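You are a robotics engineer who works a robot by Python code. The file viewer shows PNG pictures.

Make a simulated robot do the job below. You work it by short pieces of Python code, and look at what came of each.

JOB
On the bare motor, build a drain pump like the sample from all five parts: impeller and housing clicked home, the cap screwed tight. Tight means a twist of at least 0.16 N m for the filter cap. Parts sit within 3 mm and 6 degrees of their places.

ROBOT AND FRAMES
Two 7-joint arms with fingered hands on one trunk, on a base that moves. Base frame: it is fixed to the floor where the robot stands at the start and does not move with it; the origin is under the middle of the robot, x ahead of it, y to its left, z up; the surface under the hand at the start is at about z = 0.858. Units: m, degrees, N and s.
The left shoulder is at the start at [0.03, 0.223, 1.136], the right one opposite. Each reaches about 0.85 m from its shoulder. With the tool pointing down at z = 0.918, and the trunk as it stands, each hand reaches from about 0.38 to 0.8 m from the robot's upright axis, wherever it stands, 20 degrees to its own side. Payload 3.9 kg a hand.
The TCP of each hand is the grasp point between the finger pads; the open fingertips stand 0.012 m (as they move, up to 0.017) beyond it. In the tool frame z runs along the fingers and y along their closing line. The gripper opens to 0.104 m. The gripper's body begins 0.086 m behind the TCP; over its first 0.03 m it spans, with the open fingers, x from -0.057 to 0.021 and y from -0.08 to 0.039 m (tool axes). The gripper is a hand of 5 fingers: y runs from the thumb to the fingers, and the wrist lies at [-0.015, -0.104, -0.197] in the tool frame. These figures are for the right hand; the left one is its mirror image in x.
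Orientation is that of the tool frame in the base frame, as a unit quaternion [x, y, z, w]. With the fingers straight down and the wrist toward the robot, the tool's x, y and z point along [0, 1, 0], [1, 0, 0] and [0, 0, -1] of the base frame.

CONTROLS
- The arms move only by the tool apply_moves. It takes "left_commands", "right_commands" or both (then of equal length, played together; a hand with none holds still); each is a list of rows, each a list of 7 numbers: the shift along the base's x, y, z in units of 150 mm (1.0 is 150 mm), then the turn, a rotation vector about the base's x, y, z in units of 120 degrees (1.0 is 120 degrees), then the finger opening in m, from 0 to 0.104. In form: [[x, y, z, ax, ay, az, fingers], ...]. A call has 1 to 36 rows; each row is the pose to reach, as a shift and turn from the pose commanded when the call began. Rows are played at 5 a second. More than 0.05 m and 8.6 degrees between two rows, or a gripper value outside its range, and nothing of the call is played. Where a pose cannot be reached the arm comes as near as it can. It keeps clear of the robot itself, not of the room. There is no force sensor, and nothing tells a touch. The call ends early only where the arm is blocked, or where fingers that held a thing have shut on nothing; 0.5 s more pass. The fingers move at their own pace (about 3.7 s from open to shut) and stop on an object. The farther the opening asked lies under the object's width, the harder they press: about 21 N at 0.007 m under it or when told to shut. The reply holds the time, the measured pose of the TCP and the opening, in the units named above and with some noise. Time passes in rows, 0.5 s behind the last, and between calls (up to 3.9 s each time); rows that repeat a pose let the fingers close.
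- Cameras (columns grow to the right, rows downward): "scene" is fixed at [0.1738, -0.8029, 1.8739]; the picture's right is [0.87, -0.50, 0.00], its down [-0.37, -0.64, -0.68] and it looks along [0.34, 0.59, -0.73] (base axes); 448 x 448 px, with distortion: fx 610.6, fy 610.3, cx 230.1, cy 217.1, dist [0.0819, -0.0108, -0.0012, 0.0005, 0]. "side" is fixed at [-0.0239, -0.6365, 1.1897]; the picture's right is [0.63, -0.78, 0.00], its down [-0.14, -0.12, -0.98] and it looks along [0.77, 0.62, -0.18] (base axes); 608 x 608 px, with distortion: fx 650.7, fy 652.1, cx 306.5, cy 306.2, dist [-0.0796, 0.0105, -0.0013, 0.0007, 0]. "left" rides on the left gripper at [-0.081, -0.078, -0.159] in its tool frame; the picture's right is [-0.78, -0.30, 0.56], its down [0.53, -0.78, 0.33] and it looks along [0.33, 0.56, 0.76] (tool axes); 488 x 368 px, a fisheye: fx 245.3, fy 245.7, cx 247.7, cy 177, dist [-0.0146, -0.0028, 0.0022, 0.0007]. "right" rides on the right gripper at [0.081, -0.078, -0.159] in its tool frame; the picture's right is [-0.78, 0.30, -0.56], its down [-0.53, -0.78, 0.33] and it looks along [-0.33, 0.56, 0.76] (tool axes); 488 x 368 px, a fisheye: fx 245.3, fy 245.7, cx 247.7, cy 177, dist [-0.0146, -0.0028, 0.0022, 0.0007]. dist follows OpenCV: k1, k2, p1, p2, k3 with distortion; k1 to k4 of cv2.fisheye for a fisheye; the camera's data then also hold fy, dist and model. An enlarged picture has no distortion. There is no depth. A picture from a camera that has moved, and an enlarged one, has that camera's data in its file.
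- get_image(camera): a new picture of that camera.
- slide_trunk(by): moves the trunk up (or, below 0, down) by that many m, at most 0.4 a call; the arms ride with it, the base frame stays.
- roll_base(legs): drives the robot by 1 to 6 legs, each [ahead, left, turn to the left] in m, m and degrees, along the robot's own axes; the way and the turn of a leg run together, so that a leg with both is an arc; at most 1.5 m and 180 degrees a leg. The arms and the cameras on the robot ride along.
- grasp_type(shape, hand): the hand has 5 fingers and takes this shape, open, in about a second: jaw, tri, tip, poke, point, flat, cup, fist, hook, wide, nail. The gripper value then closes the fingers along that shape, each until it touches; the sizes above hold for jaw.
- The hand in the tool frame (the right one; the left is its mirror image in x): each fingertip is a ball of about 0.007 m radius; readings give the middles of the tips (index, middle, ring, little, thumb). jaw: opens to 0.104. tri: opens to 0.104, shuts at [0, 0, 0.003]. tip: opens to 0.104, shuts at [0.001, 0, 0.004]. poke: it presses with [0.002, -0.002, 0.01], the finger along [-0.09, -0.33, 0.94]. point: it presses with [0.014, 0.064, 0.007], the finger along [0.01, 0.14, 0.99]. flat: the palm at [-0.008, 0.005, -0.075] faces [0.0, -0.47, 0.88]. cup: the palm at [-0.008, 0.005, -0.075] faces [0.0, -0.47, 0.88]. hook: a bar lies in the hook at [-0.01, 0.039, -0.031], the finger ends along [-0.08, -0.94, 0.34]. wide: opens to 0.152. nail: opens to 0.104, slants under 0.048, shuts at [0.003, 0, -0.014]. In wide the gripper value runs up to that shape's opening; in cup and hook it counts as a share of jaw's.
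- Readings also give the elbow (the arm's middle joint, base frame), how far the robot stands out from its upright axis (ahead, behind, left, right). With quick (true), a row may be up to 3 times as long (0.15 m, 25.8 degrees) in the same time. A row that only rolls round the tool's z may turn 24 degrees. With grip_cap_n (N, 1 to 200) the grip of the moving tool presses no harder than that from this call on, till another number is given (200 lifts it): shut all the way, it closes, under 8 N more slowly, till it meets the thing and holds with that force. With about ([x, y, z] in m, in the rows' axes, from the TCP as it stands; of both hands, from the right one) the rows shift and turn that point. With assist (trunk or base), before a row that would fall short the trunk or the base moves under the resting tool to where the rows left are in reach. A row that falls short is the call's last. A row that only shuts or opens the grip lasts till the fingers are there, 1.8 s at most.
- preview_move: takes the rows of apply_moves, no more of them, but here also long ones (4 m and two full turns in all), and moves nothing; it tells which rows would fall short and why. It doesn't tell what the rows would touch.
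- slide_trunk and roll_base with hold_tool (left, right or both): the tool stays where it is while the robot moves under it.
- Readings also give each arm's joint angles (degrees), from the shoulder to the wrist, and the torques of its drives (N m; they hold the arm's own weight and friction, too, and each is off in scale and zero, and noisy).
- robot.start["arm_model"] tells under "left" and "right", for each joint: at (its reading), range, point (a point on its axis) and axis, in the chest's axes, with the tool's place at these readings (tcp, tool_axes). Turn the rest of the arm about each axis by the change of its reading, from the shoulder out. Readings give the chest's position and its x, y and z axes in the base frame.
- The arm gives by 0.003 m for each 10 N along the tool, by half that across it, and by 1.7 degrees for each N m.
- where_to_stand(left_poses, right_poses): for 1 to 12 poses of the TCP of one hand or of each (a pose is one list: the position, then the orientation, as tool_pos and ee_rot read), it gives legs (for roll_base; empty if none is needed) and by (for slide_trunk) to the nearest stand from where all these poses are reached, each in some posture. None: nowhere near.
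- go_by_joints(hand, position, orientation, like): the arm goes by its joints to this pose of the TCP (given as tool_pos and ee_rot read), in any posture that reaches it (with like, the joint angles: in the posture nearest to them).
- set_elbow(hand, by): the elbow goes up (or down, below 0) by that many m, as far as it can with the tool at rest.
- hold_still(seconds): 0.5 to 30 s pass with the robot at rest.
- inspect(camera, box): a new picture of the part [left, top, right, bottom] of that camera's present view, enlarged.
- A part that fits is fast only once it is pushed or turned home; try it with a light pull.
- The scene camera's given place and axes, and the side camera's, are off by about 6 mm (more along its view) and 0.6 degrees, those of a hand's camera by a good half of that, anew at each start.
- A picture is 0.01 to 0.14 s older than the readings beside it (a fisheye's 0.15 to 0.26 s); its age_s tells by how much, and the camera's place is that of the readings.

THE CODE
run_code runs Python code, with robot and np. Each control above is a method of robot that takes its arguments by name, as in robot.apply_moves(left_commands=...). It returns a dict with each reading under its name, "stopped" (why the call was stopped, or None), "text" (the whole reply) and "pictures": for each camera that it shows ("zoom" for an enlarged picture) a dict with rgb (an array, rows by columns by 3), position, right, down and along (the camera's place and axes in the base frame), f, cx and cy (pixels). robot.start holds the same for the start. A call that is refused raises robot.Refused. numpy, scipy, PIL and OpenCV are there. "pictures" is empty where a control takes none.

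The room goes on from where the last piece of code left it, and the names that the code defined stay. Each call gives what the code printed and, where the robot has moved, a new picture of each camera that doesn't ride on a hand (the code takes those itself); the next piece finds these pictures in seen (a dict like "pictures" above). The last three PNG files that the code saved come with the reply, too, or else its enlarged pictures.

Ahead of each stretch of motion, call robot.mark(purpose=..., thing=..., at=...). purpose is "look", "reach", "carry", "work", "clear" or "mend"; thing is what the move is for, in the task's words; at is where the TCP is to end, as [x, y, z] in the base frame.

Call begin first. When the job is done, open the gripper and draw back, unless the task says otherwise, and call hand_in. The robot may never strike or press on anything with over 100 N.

Request:
begin()

```text
The code runs in /workdir/runs/start0.
clock: 0.0
left_tool_pos: [0.6124, 0.0348, 1.0993]
left_ee_rot: [0.707, 0.707, 0.0, -0.002]
left_grip_width: 0.1035
left_shape: jaw
left_fingertips: [[-0.0065, 0.0582, 0.0032], [0.0105, 0.0591, 0.004], [0.0279, 0.0601, 0.0], [0.0433, 0.0569, -0.0183], [-0.0001, -0.0588, 0.0023]]
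left_joint angles: [95.3, 11.1, -60.0, 72.4, 49.9, -96.9, 49.2]
left_joint torques: [19.38, -0.85, 5.29, 1.95, -0.66, 0.61, -0.08]
left_elbow: [0.3548, 0.27, 1.1513]
right_tool_pos: [0.4194, -0.2903, 1.1412]
right_ee_rot: [0.707, 0.707, 0.001, 0.0]
right_grip_width: 0.1035
right_shape: jaw
right_fingertips: [[0.0051, 0.0581, 0.0027], [-0.0107, 0.059, 0.0045], [-0.0271, 0.0593, 0.0004], [-0.0432, 0.0573, -0.0194], [-0.0001, -0.0593, 0.0017]]
right_joint angles: [-1.3, 126.7, 27.2, 118.1, 105.7, -60.2, 45.4]
right_joint torques: [7.26, 7.81, 4.79, -3.85, -0.56, 0.53, -0.07]
right_elbow: [0.0678, -0.4805, 1.3369]
trunk travel left (down, up): [-0.253, 0.138]
robot x, y, heading: [0.0009, -0.0041, -0.1]
stands out: [0.689, 0.392, 0.346, 0.563]
chest position: [-0.0086, -0.0008, 1.1379]
chest axes: [[0.9975, 0.0001, -0.0713], [0.0, 1.0, 0.0014], [0.0713, -0.0014, 0.9975]]
at 0 s; pictures: scene, side
```

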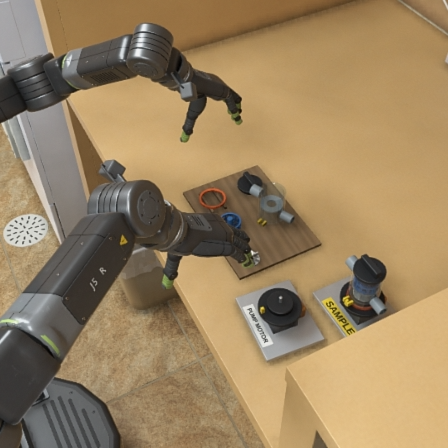

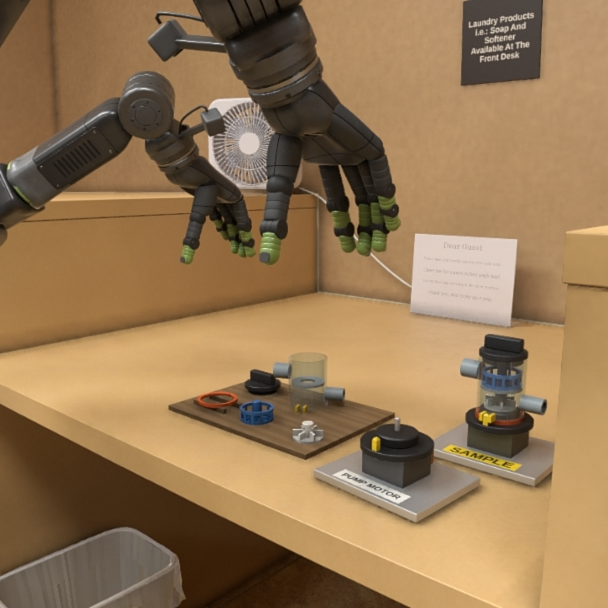

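```python
from PIL import Image
import cv2
print(robot.start.keys())
def save(p,name):
    Image.fromarray(np.asarray(p['rgb']).astype(np.uint8)).save(name)
r=robot.inspect(camera='side',box=[440,320,570,480]); print(r['text']); Z1=r['pictures']['zoom']; print({k:v for k,v in Z1.items() if k!='rgb'},Z1['rgb'].shape)
save(Z1,'a.png')
r=robot.inspect(camera='side',box=[180,340,360,460]); Z2=r['pictures']['zoom']; save(Z2,'b.png')
r=robot.inspect(camera='side',box=[340,400,450,510]); Z3=r['pictures']['zoom']; save(Z3,'c.png')
print(robot.start['arm_model'])
```

```text
dict_keys(['stopped', 'text', 'clock', 'left_tool_pos', 'left_ee_rot', 'left_grip_width', 'left_shape', 'left_fingertips', 'left_joint angles', 'left_joint torques', 'left_elbow', 'right_tool_pos', 'right_ee_rot', 'right_grip_width', 'right_shape', 'right_fingertips', 'right_joint angles', 'right_joint torques', 'right_elbow', 'trunk travel left (down, up)', 'robot x, y, heading', 'stands out', 'chest position', 'chest axes', 'pictures', 'arm_model'])
3.73 times; it has an f, cx and cy of its own
{'position': array([-0.0239, -0.6365,  1.1897]), 'right': array([ 0.6268, -0.7792,  0.    ]), 'down': array([-0.1434, -0.1153, -0.9829]), 'along': array([ 0.7659,  0.6161, -0.184 ]), 'f': 2424.1, 'cx': -445.6, 'cy': -51.5, 'age_s': 0.078} (608, 608, 3)
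{'left': {'at': [95.33, 11.1, -60.01, 72.36, 49.93, -96.93, 49.24], 'range': [[-66.0, 170.0], [-23.0, 147.0], [-147.0, 147.0], [2.0, 144.0], [-164.0, 164.0], [-115.0, 115.0], [-172.0, 172.0]], 'point': [[0.0385, 0.1551, 0.0003], [0.0385, 0.2246, 0.0002], [0.1345, 0.2435, 0.0093], [0.361, 0.2707, 0.0407], [0.4185, 0.2068, 0.0895], [0.5026, 0.0524, 0.1961], [0.5388, 0.0524, 0.1547]], 'axis': [[-0.0001, -1.0, 0.0014], [-0.0942, 0.0014, 0.9955], [-0.9769, -0.1925, -0.0922], [0.1774, -0.4917, -0.8525], [-0.4093, 0.7509, -0.5183], [-0.5707, -0.6539, -0.4966], [-0.6572, 0.0012, 0.7537]], 'slides': [False, False, False, False, False, False, False], 'tcp': [0.6209, 0.0371, 0.0068], 'tool_axes': [[-0.0002, 1.0, -0.0018], [0.9975, 0.0004, 0.0713], [0.0713, -0.0018, -0.9975]]}, 'right': {'at': [-1.26, 126.66, 27.21, 118.07, 105.73, -60.24, 45.45], 'range': [[-66.0, 170.0], [-23.0, 147.0], [-147.0, 147.0], [2.0, 144.0], [-164.0, 164.0], [-115.0, 115.0], [-172.0, 172.0]], 'point': [[0.0385, -0.152, 0.0008], [0.0385, -0.2215, 0.0008], [0.0397, -0.3003, 0.0596], [0.0605, -0.4786, 0.2037], [0.1451, -0.4303, 0.22], [0.3066, -0.3032, 0.2253], [0.3428, -0.3032, 0.1838]], 'axis': [[-0.0001, -1.0, 0.0014], [-0.9998, 0.0001, 0.0208], [0.0123, -0.8014, 0.598], [-0.4423, 0.532, 0.7221], [0.7855, 0.6184, 0.0256], [0.5366, -0.701, 0.4696], [0.6576, -0.0013, -0.7534]], 'slides': [False, False, False, False, False, False, False], 'tcp': [0.425, -0.2885, 0.036], 'tool_axes': [[0.0003, 1.0, -0.0015], [0.9974, -0.0002, 0.0718], [0.0718, -0.0015, -0.9974]]}}
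at 0 s; pictures: a.png, b.png, c.png
```

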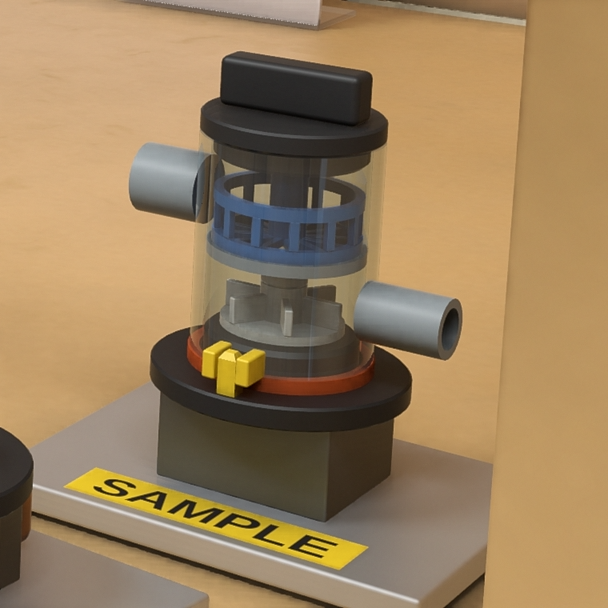

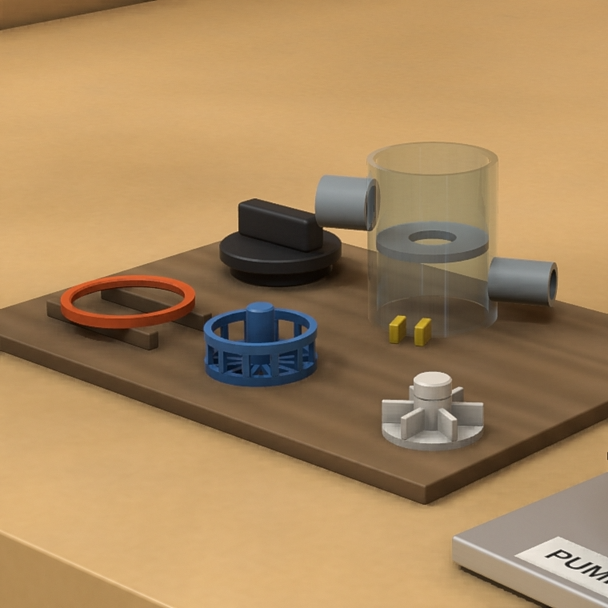

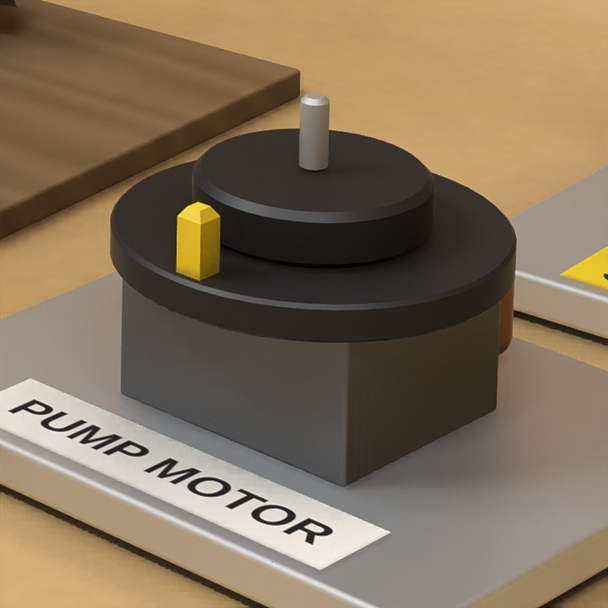

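```python
r=robot.inspect(camera='scene',box=[190,160,300,270]); S1=r['pictures']['zoom']; save(S1,'a.png')
r=robot.inspect(camera='scene',box=[240,270,320,350]); S2=r['pictures']['zoom']; save(S2,'b.png')
r=robot.inspect(camera='scene',box=[320,245,405,330]); S3=r['pictures']['zoom']; save(S3,'c.png')
print(S1['rgb'].shape)
print({k:v for k,v in robot.start['pictures']['scene'].items() if k!='rgb'})
```

```text
(448, 448, 3)
{'position': array([ 0.1738, -0.8029,  1.8739]), 'right': array([ 0.8659, -0.5001,  0.    ]), 'down': array([-0.367 , -0.6354, -0.6795]), 'along': array([ 0.3398,  0.5884, -0.7337]), 'f': 610.6, 'cx': 230.1, 'cy': 217.1, 'fy': 610.3, 'dist': array([ 0.0819, -0.0108, -0.0012,  0.0005,  0.    ]), 'model': 'radial', 'age_s': 0.115}
at 0 s; pictures: a.png, b.png, c.png
```

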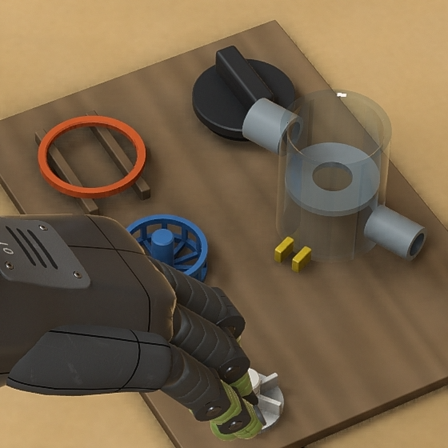

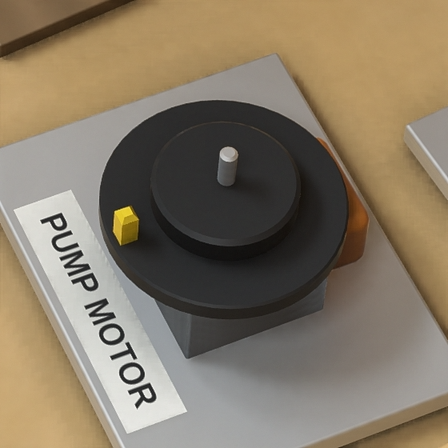

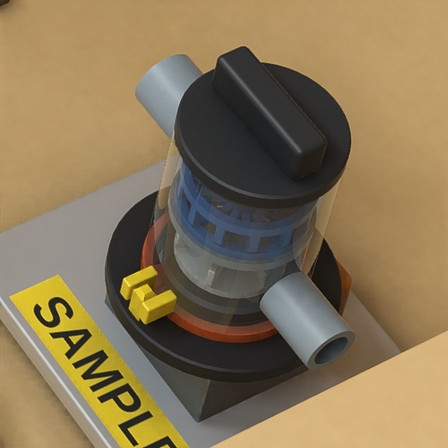

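```python
r=robot.get_image(camera='right'); R0=r['pictures']['right']; save(R0,'a.png'); print({k:v for k,v in R0.items() if k!='rgb'}); print(r['text'])
r=robot.get_image(camera='left'); L0=r['pictures']['left']; save(L0,'b.png'); print({k:v for k,v in L0.items() if k!='rgb'})
```

```text
{'position': array([ 0.3422, -0.2108,  1.3018]), 'right': array([ 0.2967, -0.7769,  0.5553]), 'down': array([-0.7768, -0.5346, -0.3327]), 'along': array([ 0.5554, -0.3327, -0.7622]), 'f': 245.3, 'cx': 247.7, 'cy': 177.0, 'fy': 245.7, 'dist': array([-0.0146, -0.0028,  0.0022,  0.0007]), 'model': 'fisheye', 'age_s': 0.191}
taken
{'position': array([ 0.5364, -0.0478,  1.2563]), 'right': array([-0.2964, -0.7762, -0.5564]), 'down': array([-0.7779,  0.5342, -0.3309]), 'along': array([ 0.5542,  0.3347, -0.7622]), 'f': 245.3, 'cx': 247.7, 'cy': 177.0, 'fy': 245.7, 'dist': array([-0.0146, -0.0028,  0.0022,  0.0007]), 'model': 'fisheye', 'age_s': 0.224}
at 0 s; pictures: a.png, b.png
```

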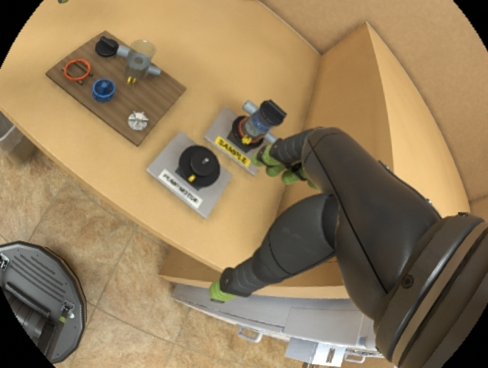

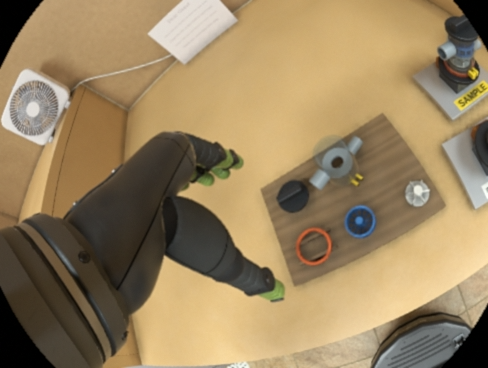

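```python
r=robot.inspect(camera='left',box=[265,125,415,275]); LZ=r['pictures']['zoom']; save(LZ,'a.png'); print({k:v for k,v in LZ.items() if k!='rgb'},LZ['rgb'].shape,r['text'])
r=robot.inspect(camera='right',box=[55,25,175,145]); RZ=r['pictures']['zoom']; save(RZ,'b.png'); print({k:v for k,v in RZ.items() if k!='rgb'})
r=robot.inspect(camera='right',box=[165,130,235,200]); RZ2=r['pictures']['zoom']; save(RZ2,'c.png')
```

```text
{'position': array([ 0.5364, -0.0478,  1.2563]), 'right': array([-0.2964, -0.7762, -0.5564]), 'down': array([-0.7779,  0.5342, -0.3309]), 'along': array([ 0.5542,  0.3347, -0.7622]), 'f': 599.2, 'cx': -42.6, 'cy': 166.7, 'age_s': 0.224} (488, 488, 3) 2.44 times; it has an f, cx and cy of its own
{'position': array([ 0.3422, -0.2108,  1.3018]), 'right': array([ 0.2967, -0.7769,  0.5553]), 'down': array([-0.7768, -0.5346, -0.3327]), 'along': array([ 0.5554, -0.3327, -0.7622]), 'f': 510.0, 'cx': 644.8, 'cy': 532.2, 'age_s': 0.191}
at 0 s; pictures: a.png, b.png, c.png
```

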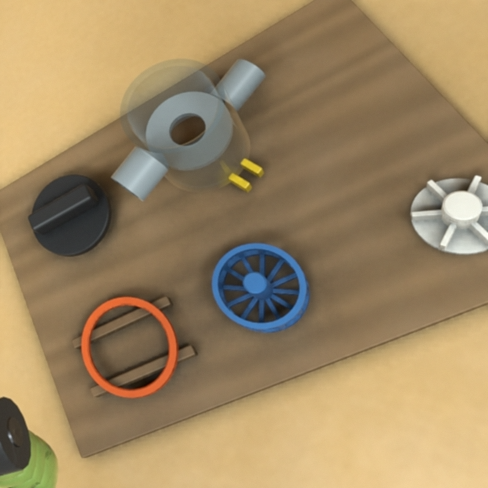

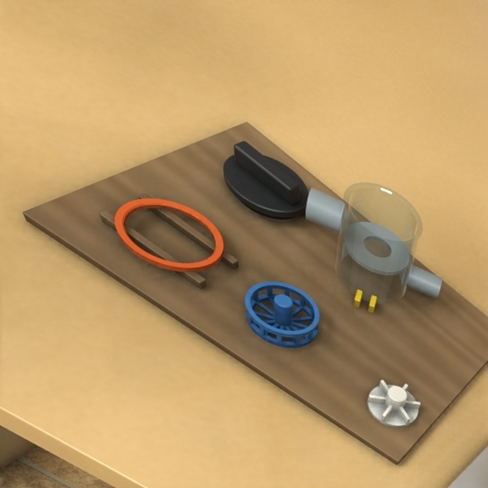

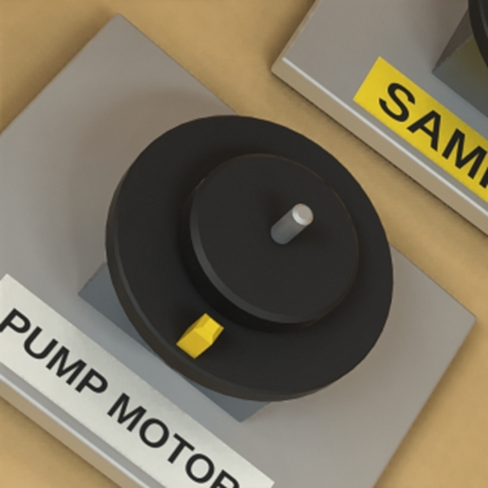

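```python
def ray(p,u,v):
    f=p['f']; fy=p.get('fy',f)
    if 'dist' in p and p.get('model'):
        K=np.array([[f,0,p['cx']],[0,fy,p['cy']],[0,0,1.]])
        pt=np.array([[[u,v]]],float)
        if p['model']=='fisheye': x,y=cv2.fisheye.undistortPoints(pt,K,np.array(p['dist'],float))[0,0]
        else: x,y=cv2.undistortPoints(pt,K,np.array(p['dist'],float))[0,0]
    else:
        x=(u-p['cx'])/f; y=(v-p['cy'])/fy
    d=x*np.array(p['right'])+y*np.array(p['down'])+np.array(p['along'])
    return np.array(p['position'],float), d/np.linalg.norm(d)
def proj(p,X):
    X=np.atleast_2d(X)-np.array(p['position'])
    c=np.stack([X@p['right'],X@p['down'],X@p['along']],1)
    f=p['f']; fy=p.get('fy',f)
    if 'dist' in p and p.get('model'):
        K=np.array([[f,0,p['cx']],[0,fy,p['cy']],[0,0,1.]])
        if p['model']=='fisheye': o=cv2.fisheye.projectPoints(c[None].copy(),np.zeros(3),np.zeros(3),K,np.array(p['dist'],float))[0][0]
        else: o=cv2.projectPoints(c,np.zeros(3),np.zeros(3),K,np.array(p['dist'],float))[0][:,0]
        return o
    return np.stack([p['cx']+f*c[:,0]/c[:,2],p['cy']+fy*c[:,1]/c[:,2]],1)
def tri(obs):
    A=np.zeros((3,3));b=np.zeros(3);rs=[ray(*o) for o in obs]
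    for o,d in rs:
        M=np.eye(3)-np.outer(d,d);A+=M;b+=M@o
    X=np.linalg.solve(A,b)
    return X,[round(1000*np.linalg.norm(np.cross(X-o,d)),1) for o,d in rs]
def onz(p,u,v,z):
    o,d=ray(p,u,v); return o+d*(z-o[2])/d[2]
np.set_printoptions(precision=4,suppress=True)
print('shaft top',tri([(Z3,314,98),(S2,229,153),(RZ2,302,214)]))
print('pin top',tri([(Z3,198,205),(S2,124,212),(RZ2,207,324)]))
print('imp top',tri([(Z2,432,379),(LZ,462,205),(RZ,397,394)]))
print('basket top',tri([(Z2,261,307),(LZ,254,282),(RZ,283,301),(S1,162,237)]))
print('ring',tri([(Z2,128,298),(LZ,129,347),(RZ,169,232),(S1,92,154)]))
print('hous shelf',tri([(Z2,432,237),(LZ,187,129),(RZ,377,246),(S1,332,176)]))
print('hous top',tri([(Z2,432,158),(LZ,171,105),(RZ,382,211),(S1,338,124)]))
print('cap',tri([(Z2,280,209),(LZ,62,203),(RZ,267,166),(S1,247,82)]))
print('board corner',tri([(Z2,426,487),(RZ,398,460)]))
def zoom(cam,X,half,name=None,full=None):
    p=full if full is not None else robot.get_image(camera=cam)['pictures'][cam]
    u,v=proj(p,X)[0]
    H,W=p['rgb'].shape[:2]
    l=int(round(min(max(u-half,0),W-2*half))); t=int(round(min(max(v-half,0),H-2*half)))
    z=robot.inspect(camera=cam,box=[l,t,l+2*half,t+2*half])['pictures']['zoom']
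    if name: save(z,name)
    return z
```

```text
shaft top (array([ 0.5872, -0.2789,  0.9345]), [np.float64(4.6), np.float64(4.7), np.float64(4.7)])
pin top (array([ 0.5504, -0.2736,  0.9207]), [np.float64(4.0), np.float64(4.6), np.float64(4.1)])
imp top (array([ 0.6129, -0.1293,  0.8844]), [np.float64(3.9), np.float64(3.2), np.float64(4.5)])
basket top (array([ 0.6234, -0.0252,  0.8914]), [np.float64(5.8), np.float64(5.2), np.float64(3.2), np.float64(6.1)])
ring (array([0.6267, 0.0607, 0.8767]), [np.float64(6.1), np.float64(7.1), np.float64(5.1), np.float64(6.6)])
hous shelf (array([ 0.7202, -0.0413,  0.9031]), [np.float64(6.7), np.float64(5.6), np.float64(4.8), np.float64(5.9)])
hous top (array([ 0.7207, -0.0408,  0.9402]), [np.float64(7.0), np.float64(6.9), np.float64(4.9), np.float64(6.9)])
cap (array([0.7239, 0.0541, 0.8962]), [np.float64(5.4), np.float64(6.8), np.float64(6.3), np.float64(3.1)])
board corner (array([ 0.5766, -0.1554,  0.856 ]), [np.float64(2.3), np.float64(2.3)])
at 0 s; pictures: none, as the robot has not moved
```

```python
P0={'shaft':[0.5872,-0.2789,0.915],'imp':[0.6129,-0.1293,0.875],'basket':[0.6234,-0.0252,0.88],'ring':[0.6267,0.0607,0.873],'hous':[0.7202,-0.0413,0.9031],'cap':[0.7239,0.0541,0.885]}
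F0={c:robot.get_image(camera=c)['pictures'][c] for c in ['side','scene','left','right']}
ZZ={}
for k,X in P0.items():
    for c in F0:
        d=np.linalg.norm(np.array(X)-F0[c]['position'])
        half=int(F0[c]['f']*(0.06 if k in('hous','shaft') else 0.042)/d)
        try: ZZ[c,k]=zoom(c,X,half,full=F0[c])
        except Exception as e: print(c,k,e)
def mosaic(ps,name,sz=608,cols=2):
    ims=[cv2.resize(np.asarray(p['rgb'] if isinstance(p,dict) else p).astype(np.uint8),(sz,sz),interpolation=cv2.INTER_CUBIC) for p in ps]
    while len(ims)%cols: ims.append(np.zeros_like(ims[0]))
    Image.fromarray(np.vstack([np.hstack(ims[i:i+cols]) for i in range(0,len(ims),cols)])).save(name)
save(ZZ['side','imp'],'a.png');save(ZZ['side','ring'],'b.png');save(ZZ['side','hous'],'c.png')
```

```text
at 0 s; pictures: a.png, b.png, c.png
```

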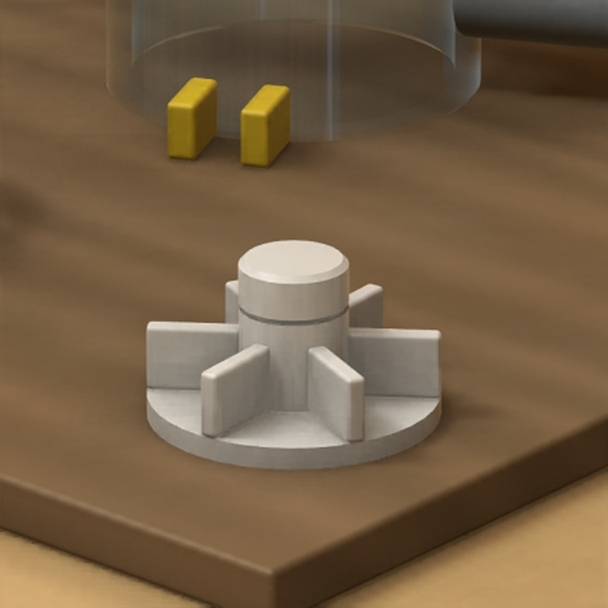

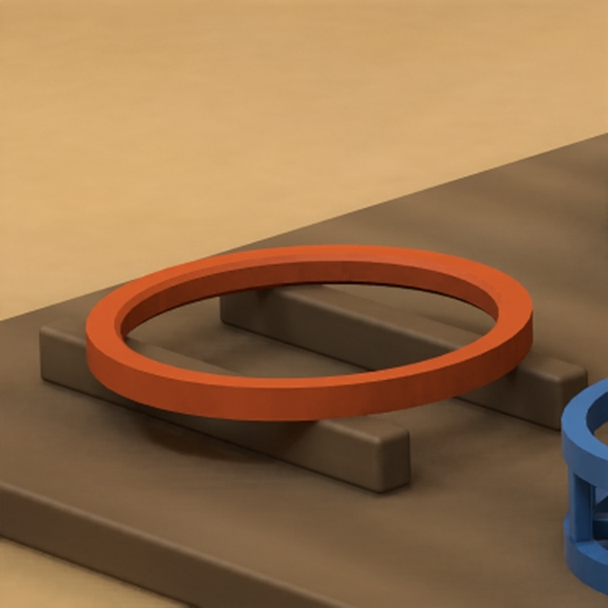

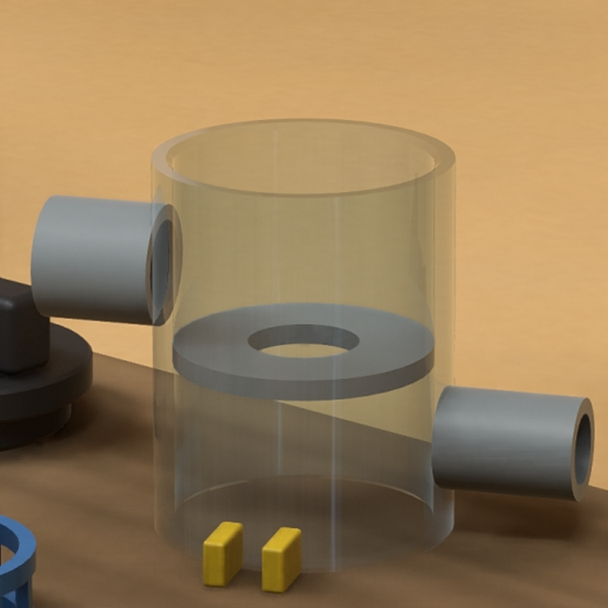

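```python
save(ZZ['side','basket'],'a.png');save(ZZ['side','cap'],'b.png');mosaic([ZZ['left',k] for k in P0],'c.png',488,3)
```

```text
at 0 s; pictures: a.png, b.png, c.png
```

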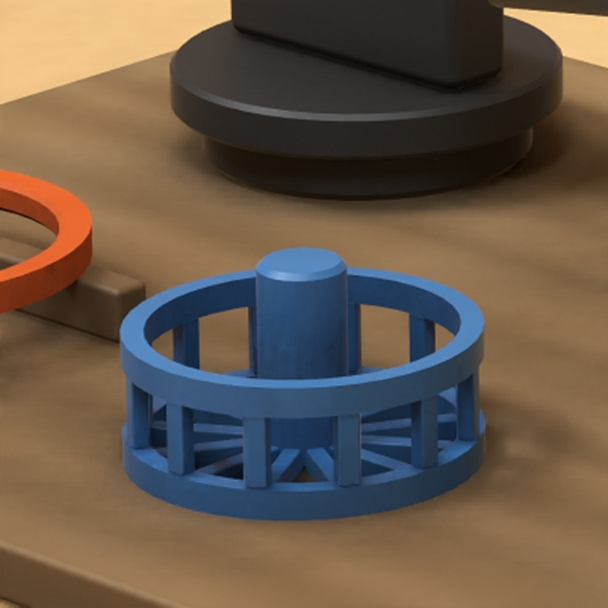

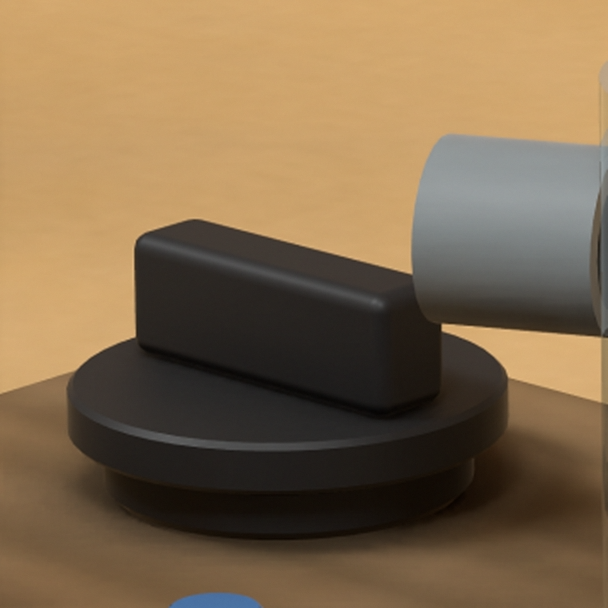

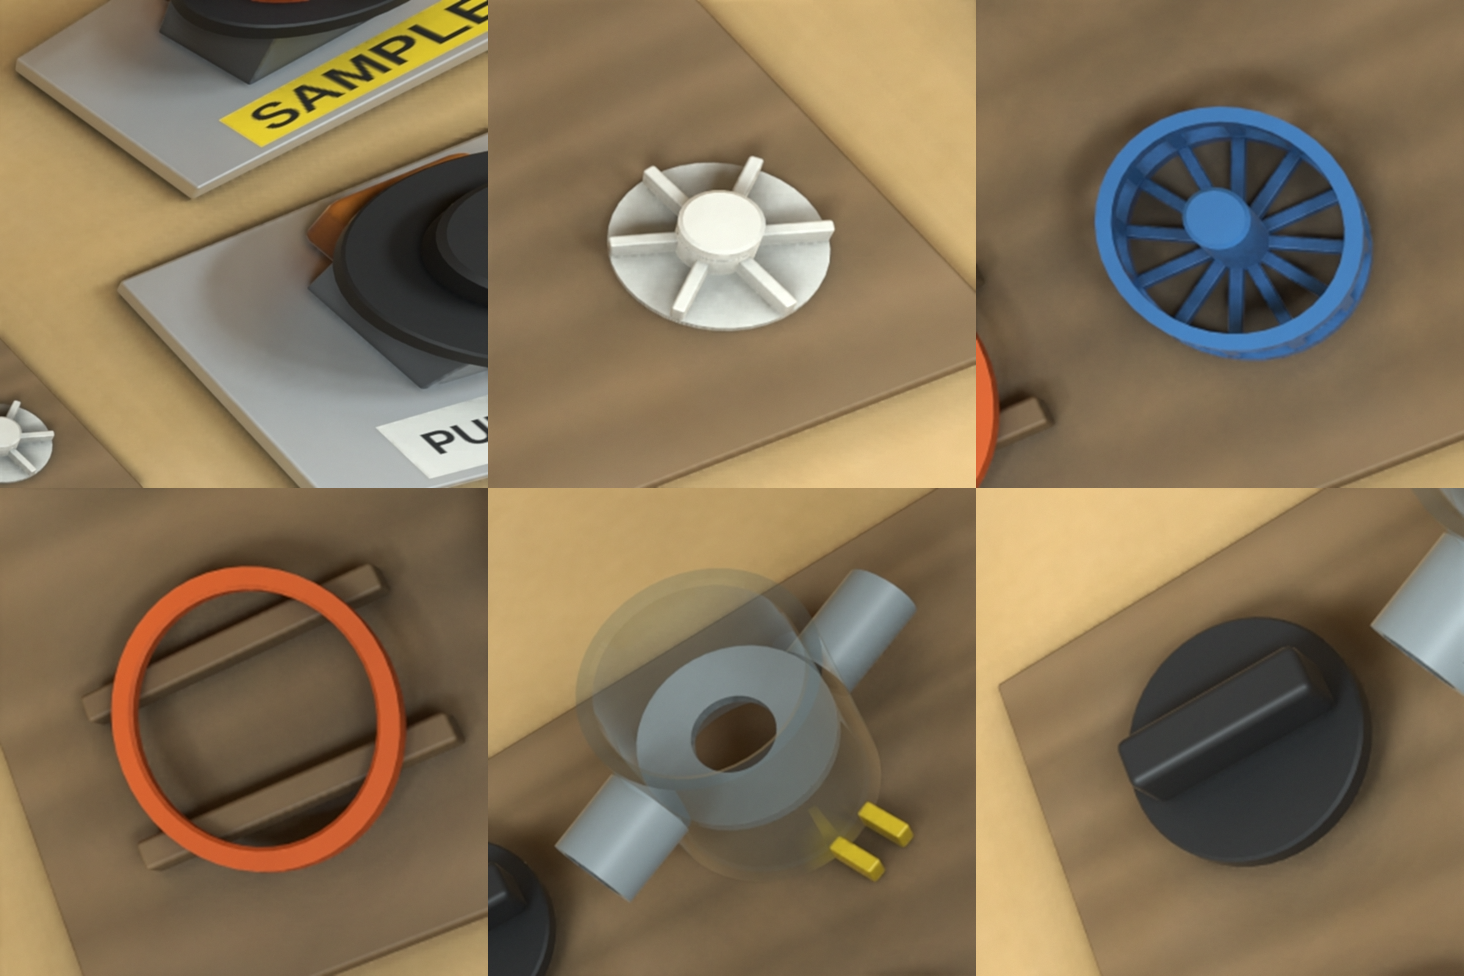

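```python
mosaic([ZZ['scene',k] for k in P0],'a.png',448,3);mosaic([ZZ['right',k] for k in P0],'b.png',488,3)
print(tri([(Z1,297,64),(S3,270,100)]))
ZS1=robot.inspect(camera='side',box=[470,325,540,395])['pictures']['zoom']
ZS2=robot.inspect(camera='side',box=[465,375,535,445])['pictures']['zoom']
mosaic([ZS1,ZS2,ZZ['side','shaft']],'c.png',608,3)
```

```text
(array([ 0.7386, -0.3358,  1.0052]), [np.float64(2.5), np.float64(2.5)])
at 0 s; pictures: a.png, b.png, c.png
```

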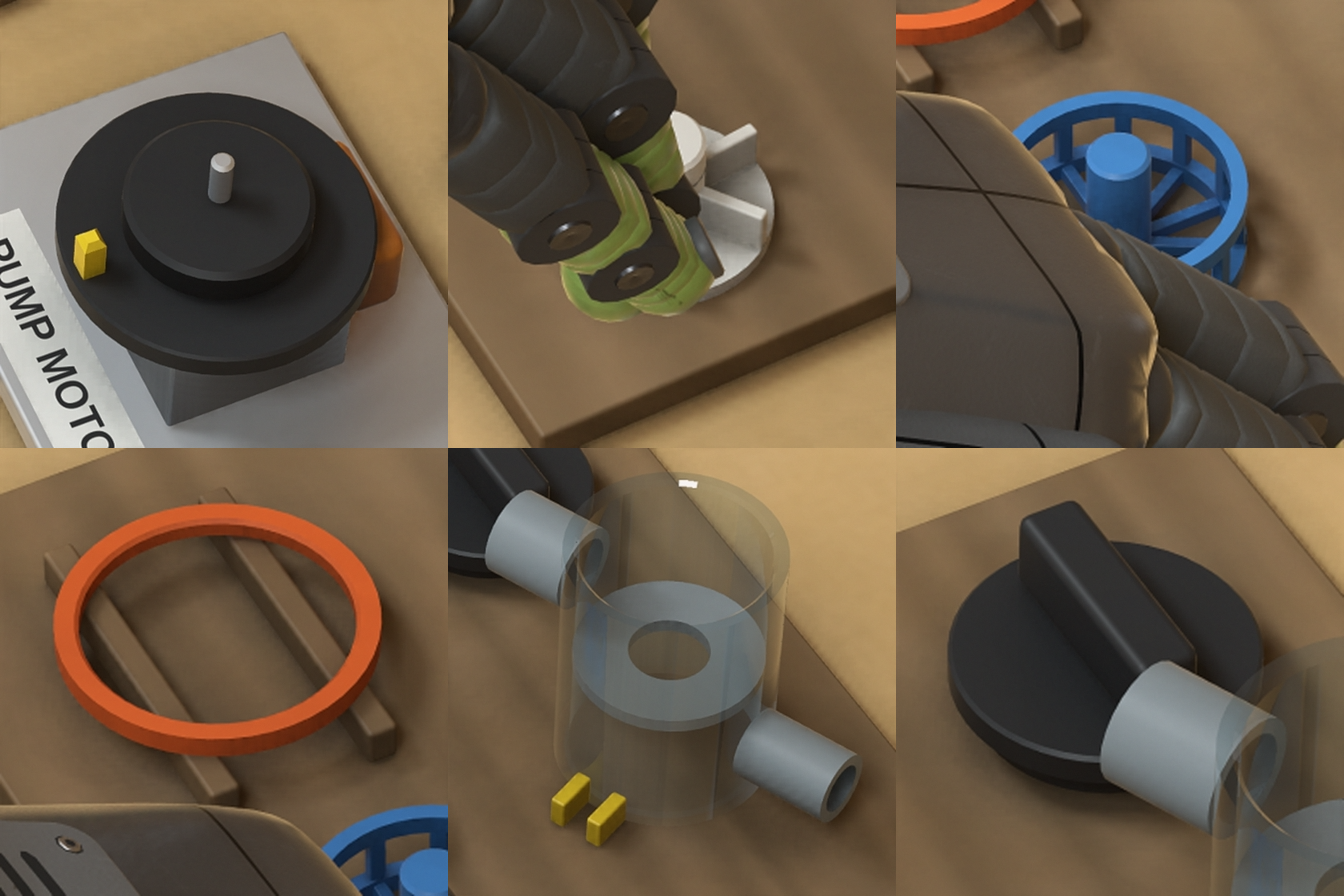

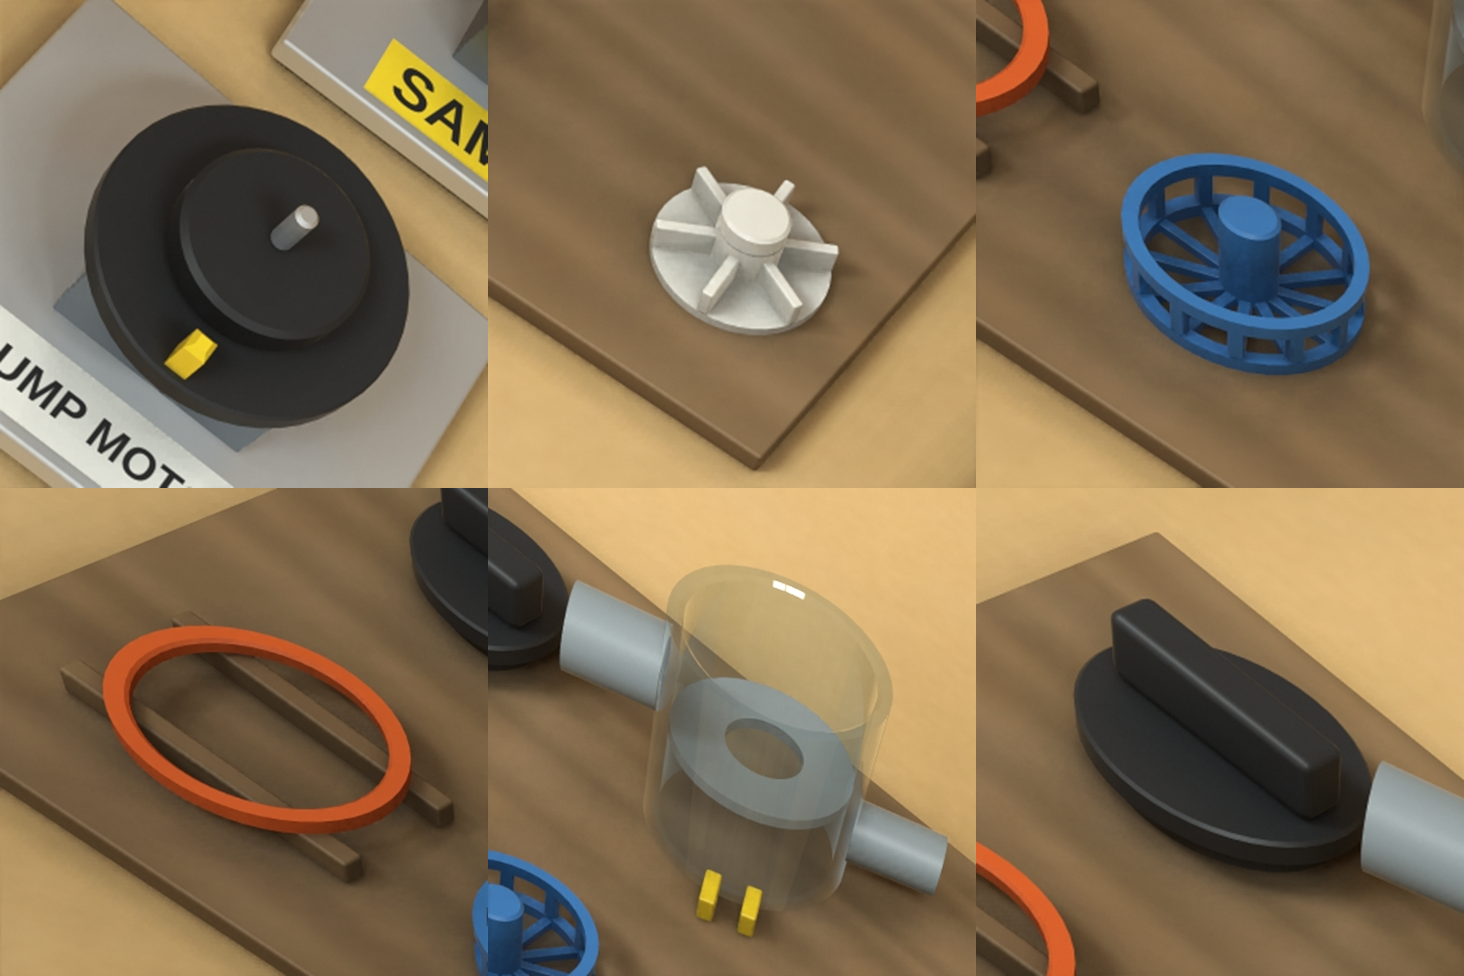

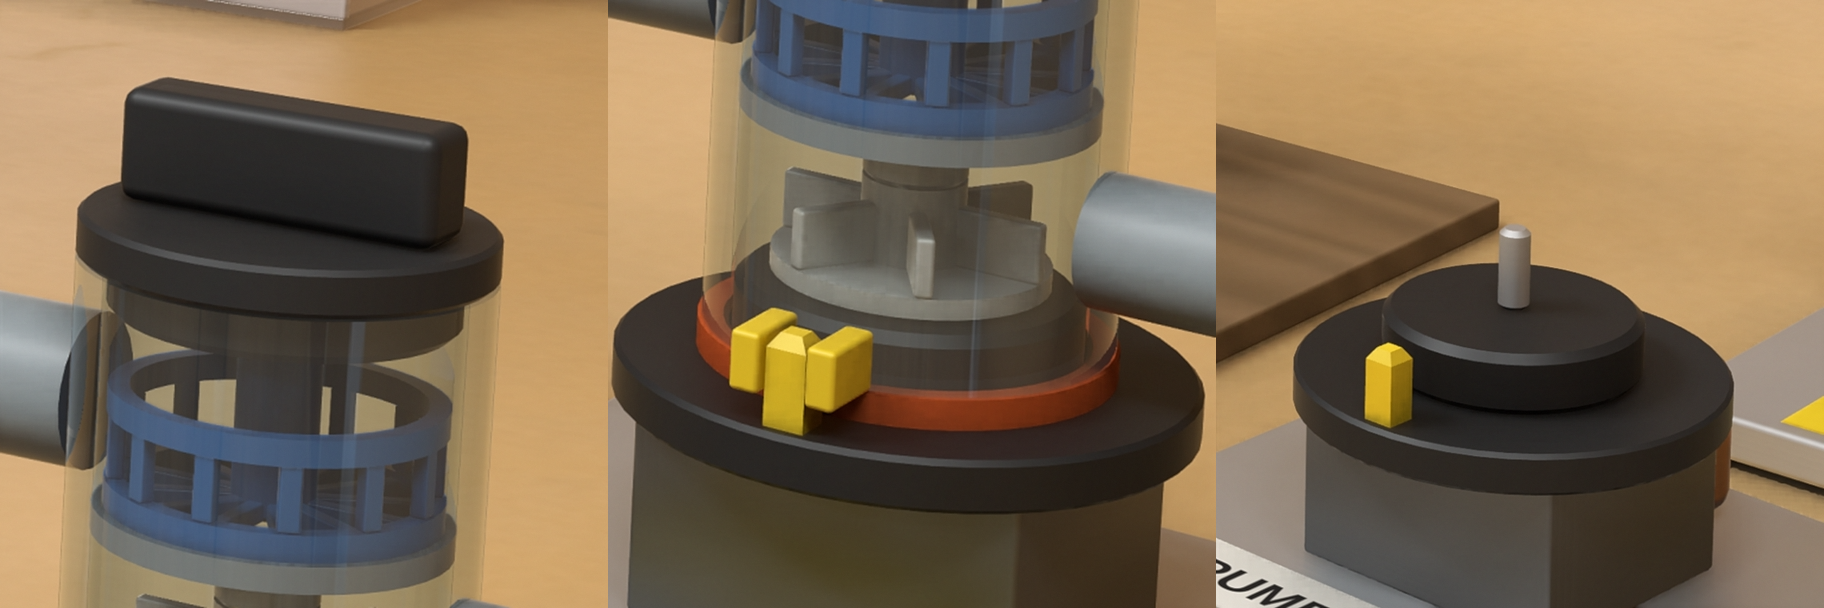

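```python
from scipy.spatial.transform import Rotation as Rot
from scipy.optimize import least_squares
st=robot.start
def tips(s,h):
    R=Rot.from_quat(s[h+'_ee_rot']); return np.array(s[h+'_tool_pos'])+R.apply(np.array(s[h+'_fingertips']))
TZ={}
ims=[]
for c,h in [('side','right'),('side','left'),('scene','right'),('scene','left')]:
    T=tips(st,h); X=np.array(st[h+'_tool_pos'])+[0,0,0.02]
    d=np.linalg.norm(X-F0[c]['position'])
    z=zoom(c,X,int(F0[c]['f']*0.09/d),full=F0[c]); TZ[c,h]=z
    im=np.asarray(z['rgb']).astype(np.uint8).copy()
    for t,(u,v) in zip(T,proj(z,T)):
        cv2.circle(im,(int(u),int(v)),int(0.007*z['f']/((t-z['position'])@z['along'])),(255,0,0),1)
    ims.append(im)
mosaic(ims,'a.png',608,2)
save({'rgb':cv2.resize(F0['scene']['rgb'],(1344,1344),interpolation=cv2.INTER_CUBIC)},'b.png')
save({'rgb':cv2.resize(F0['side']['rgb'],(1216,1216),interpolation=cv2.INTER_CUBIC)},'c.png')
```

```text
at 0 s; pictures: a.png, b.png, c.png
```

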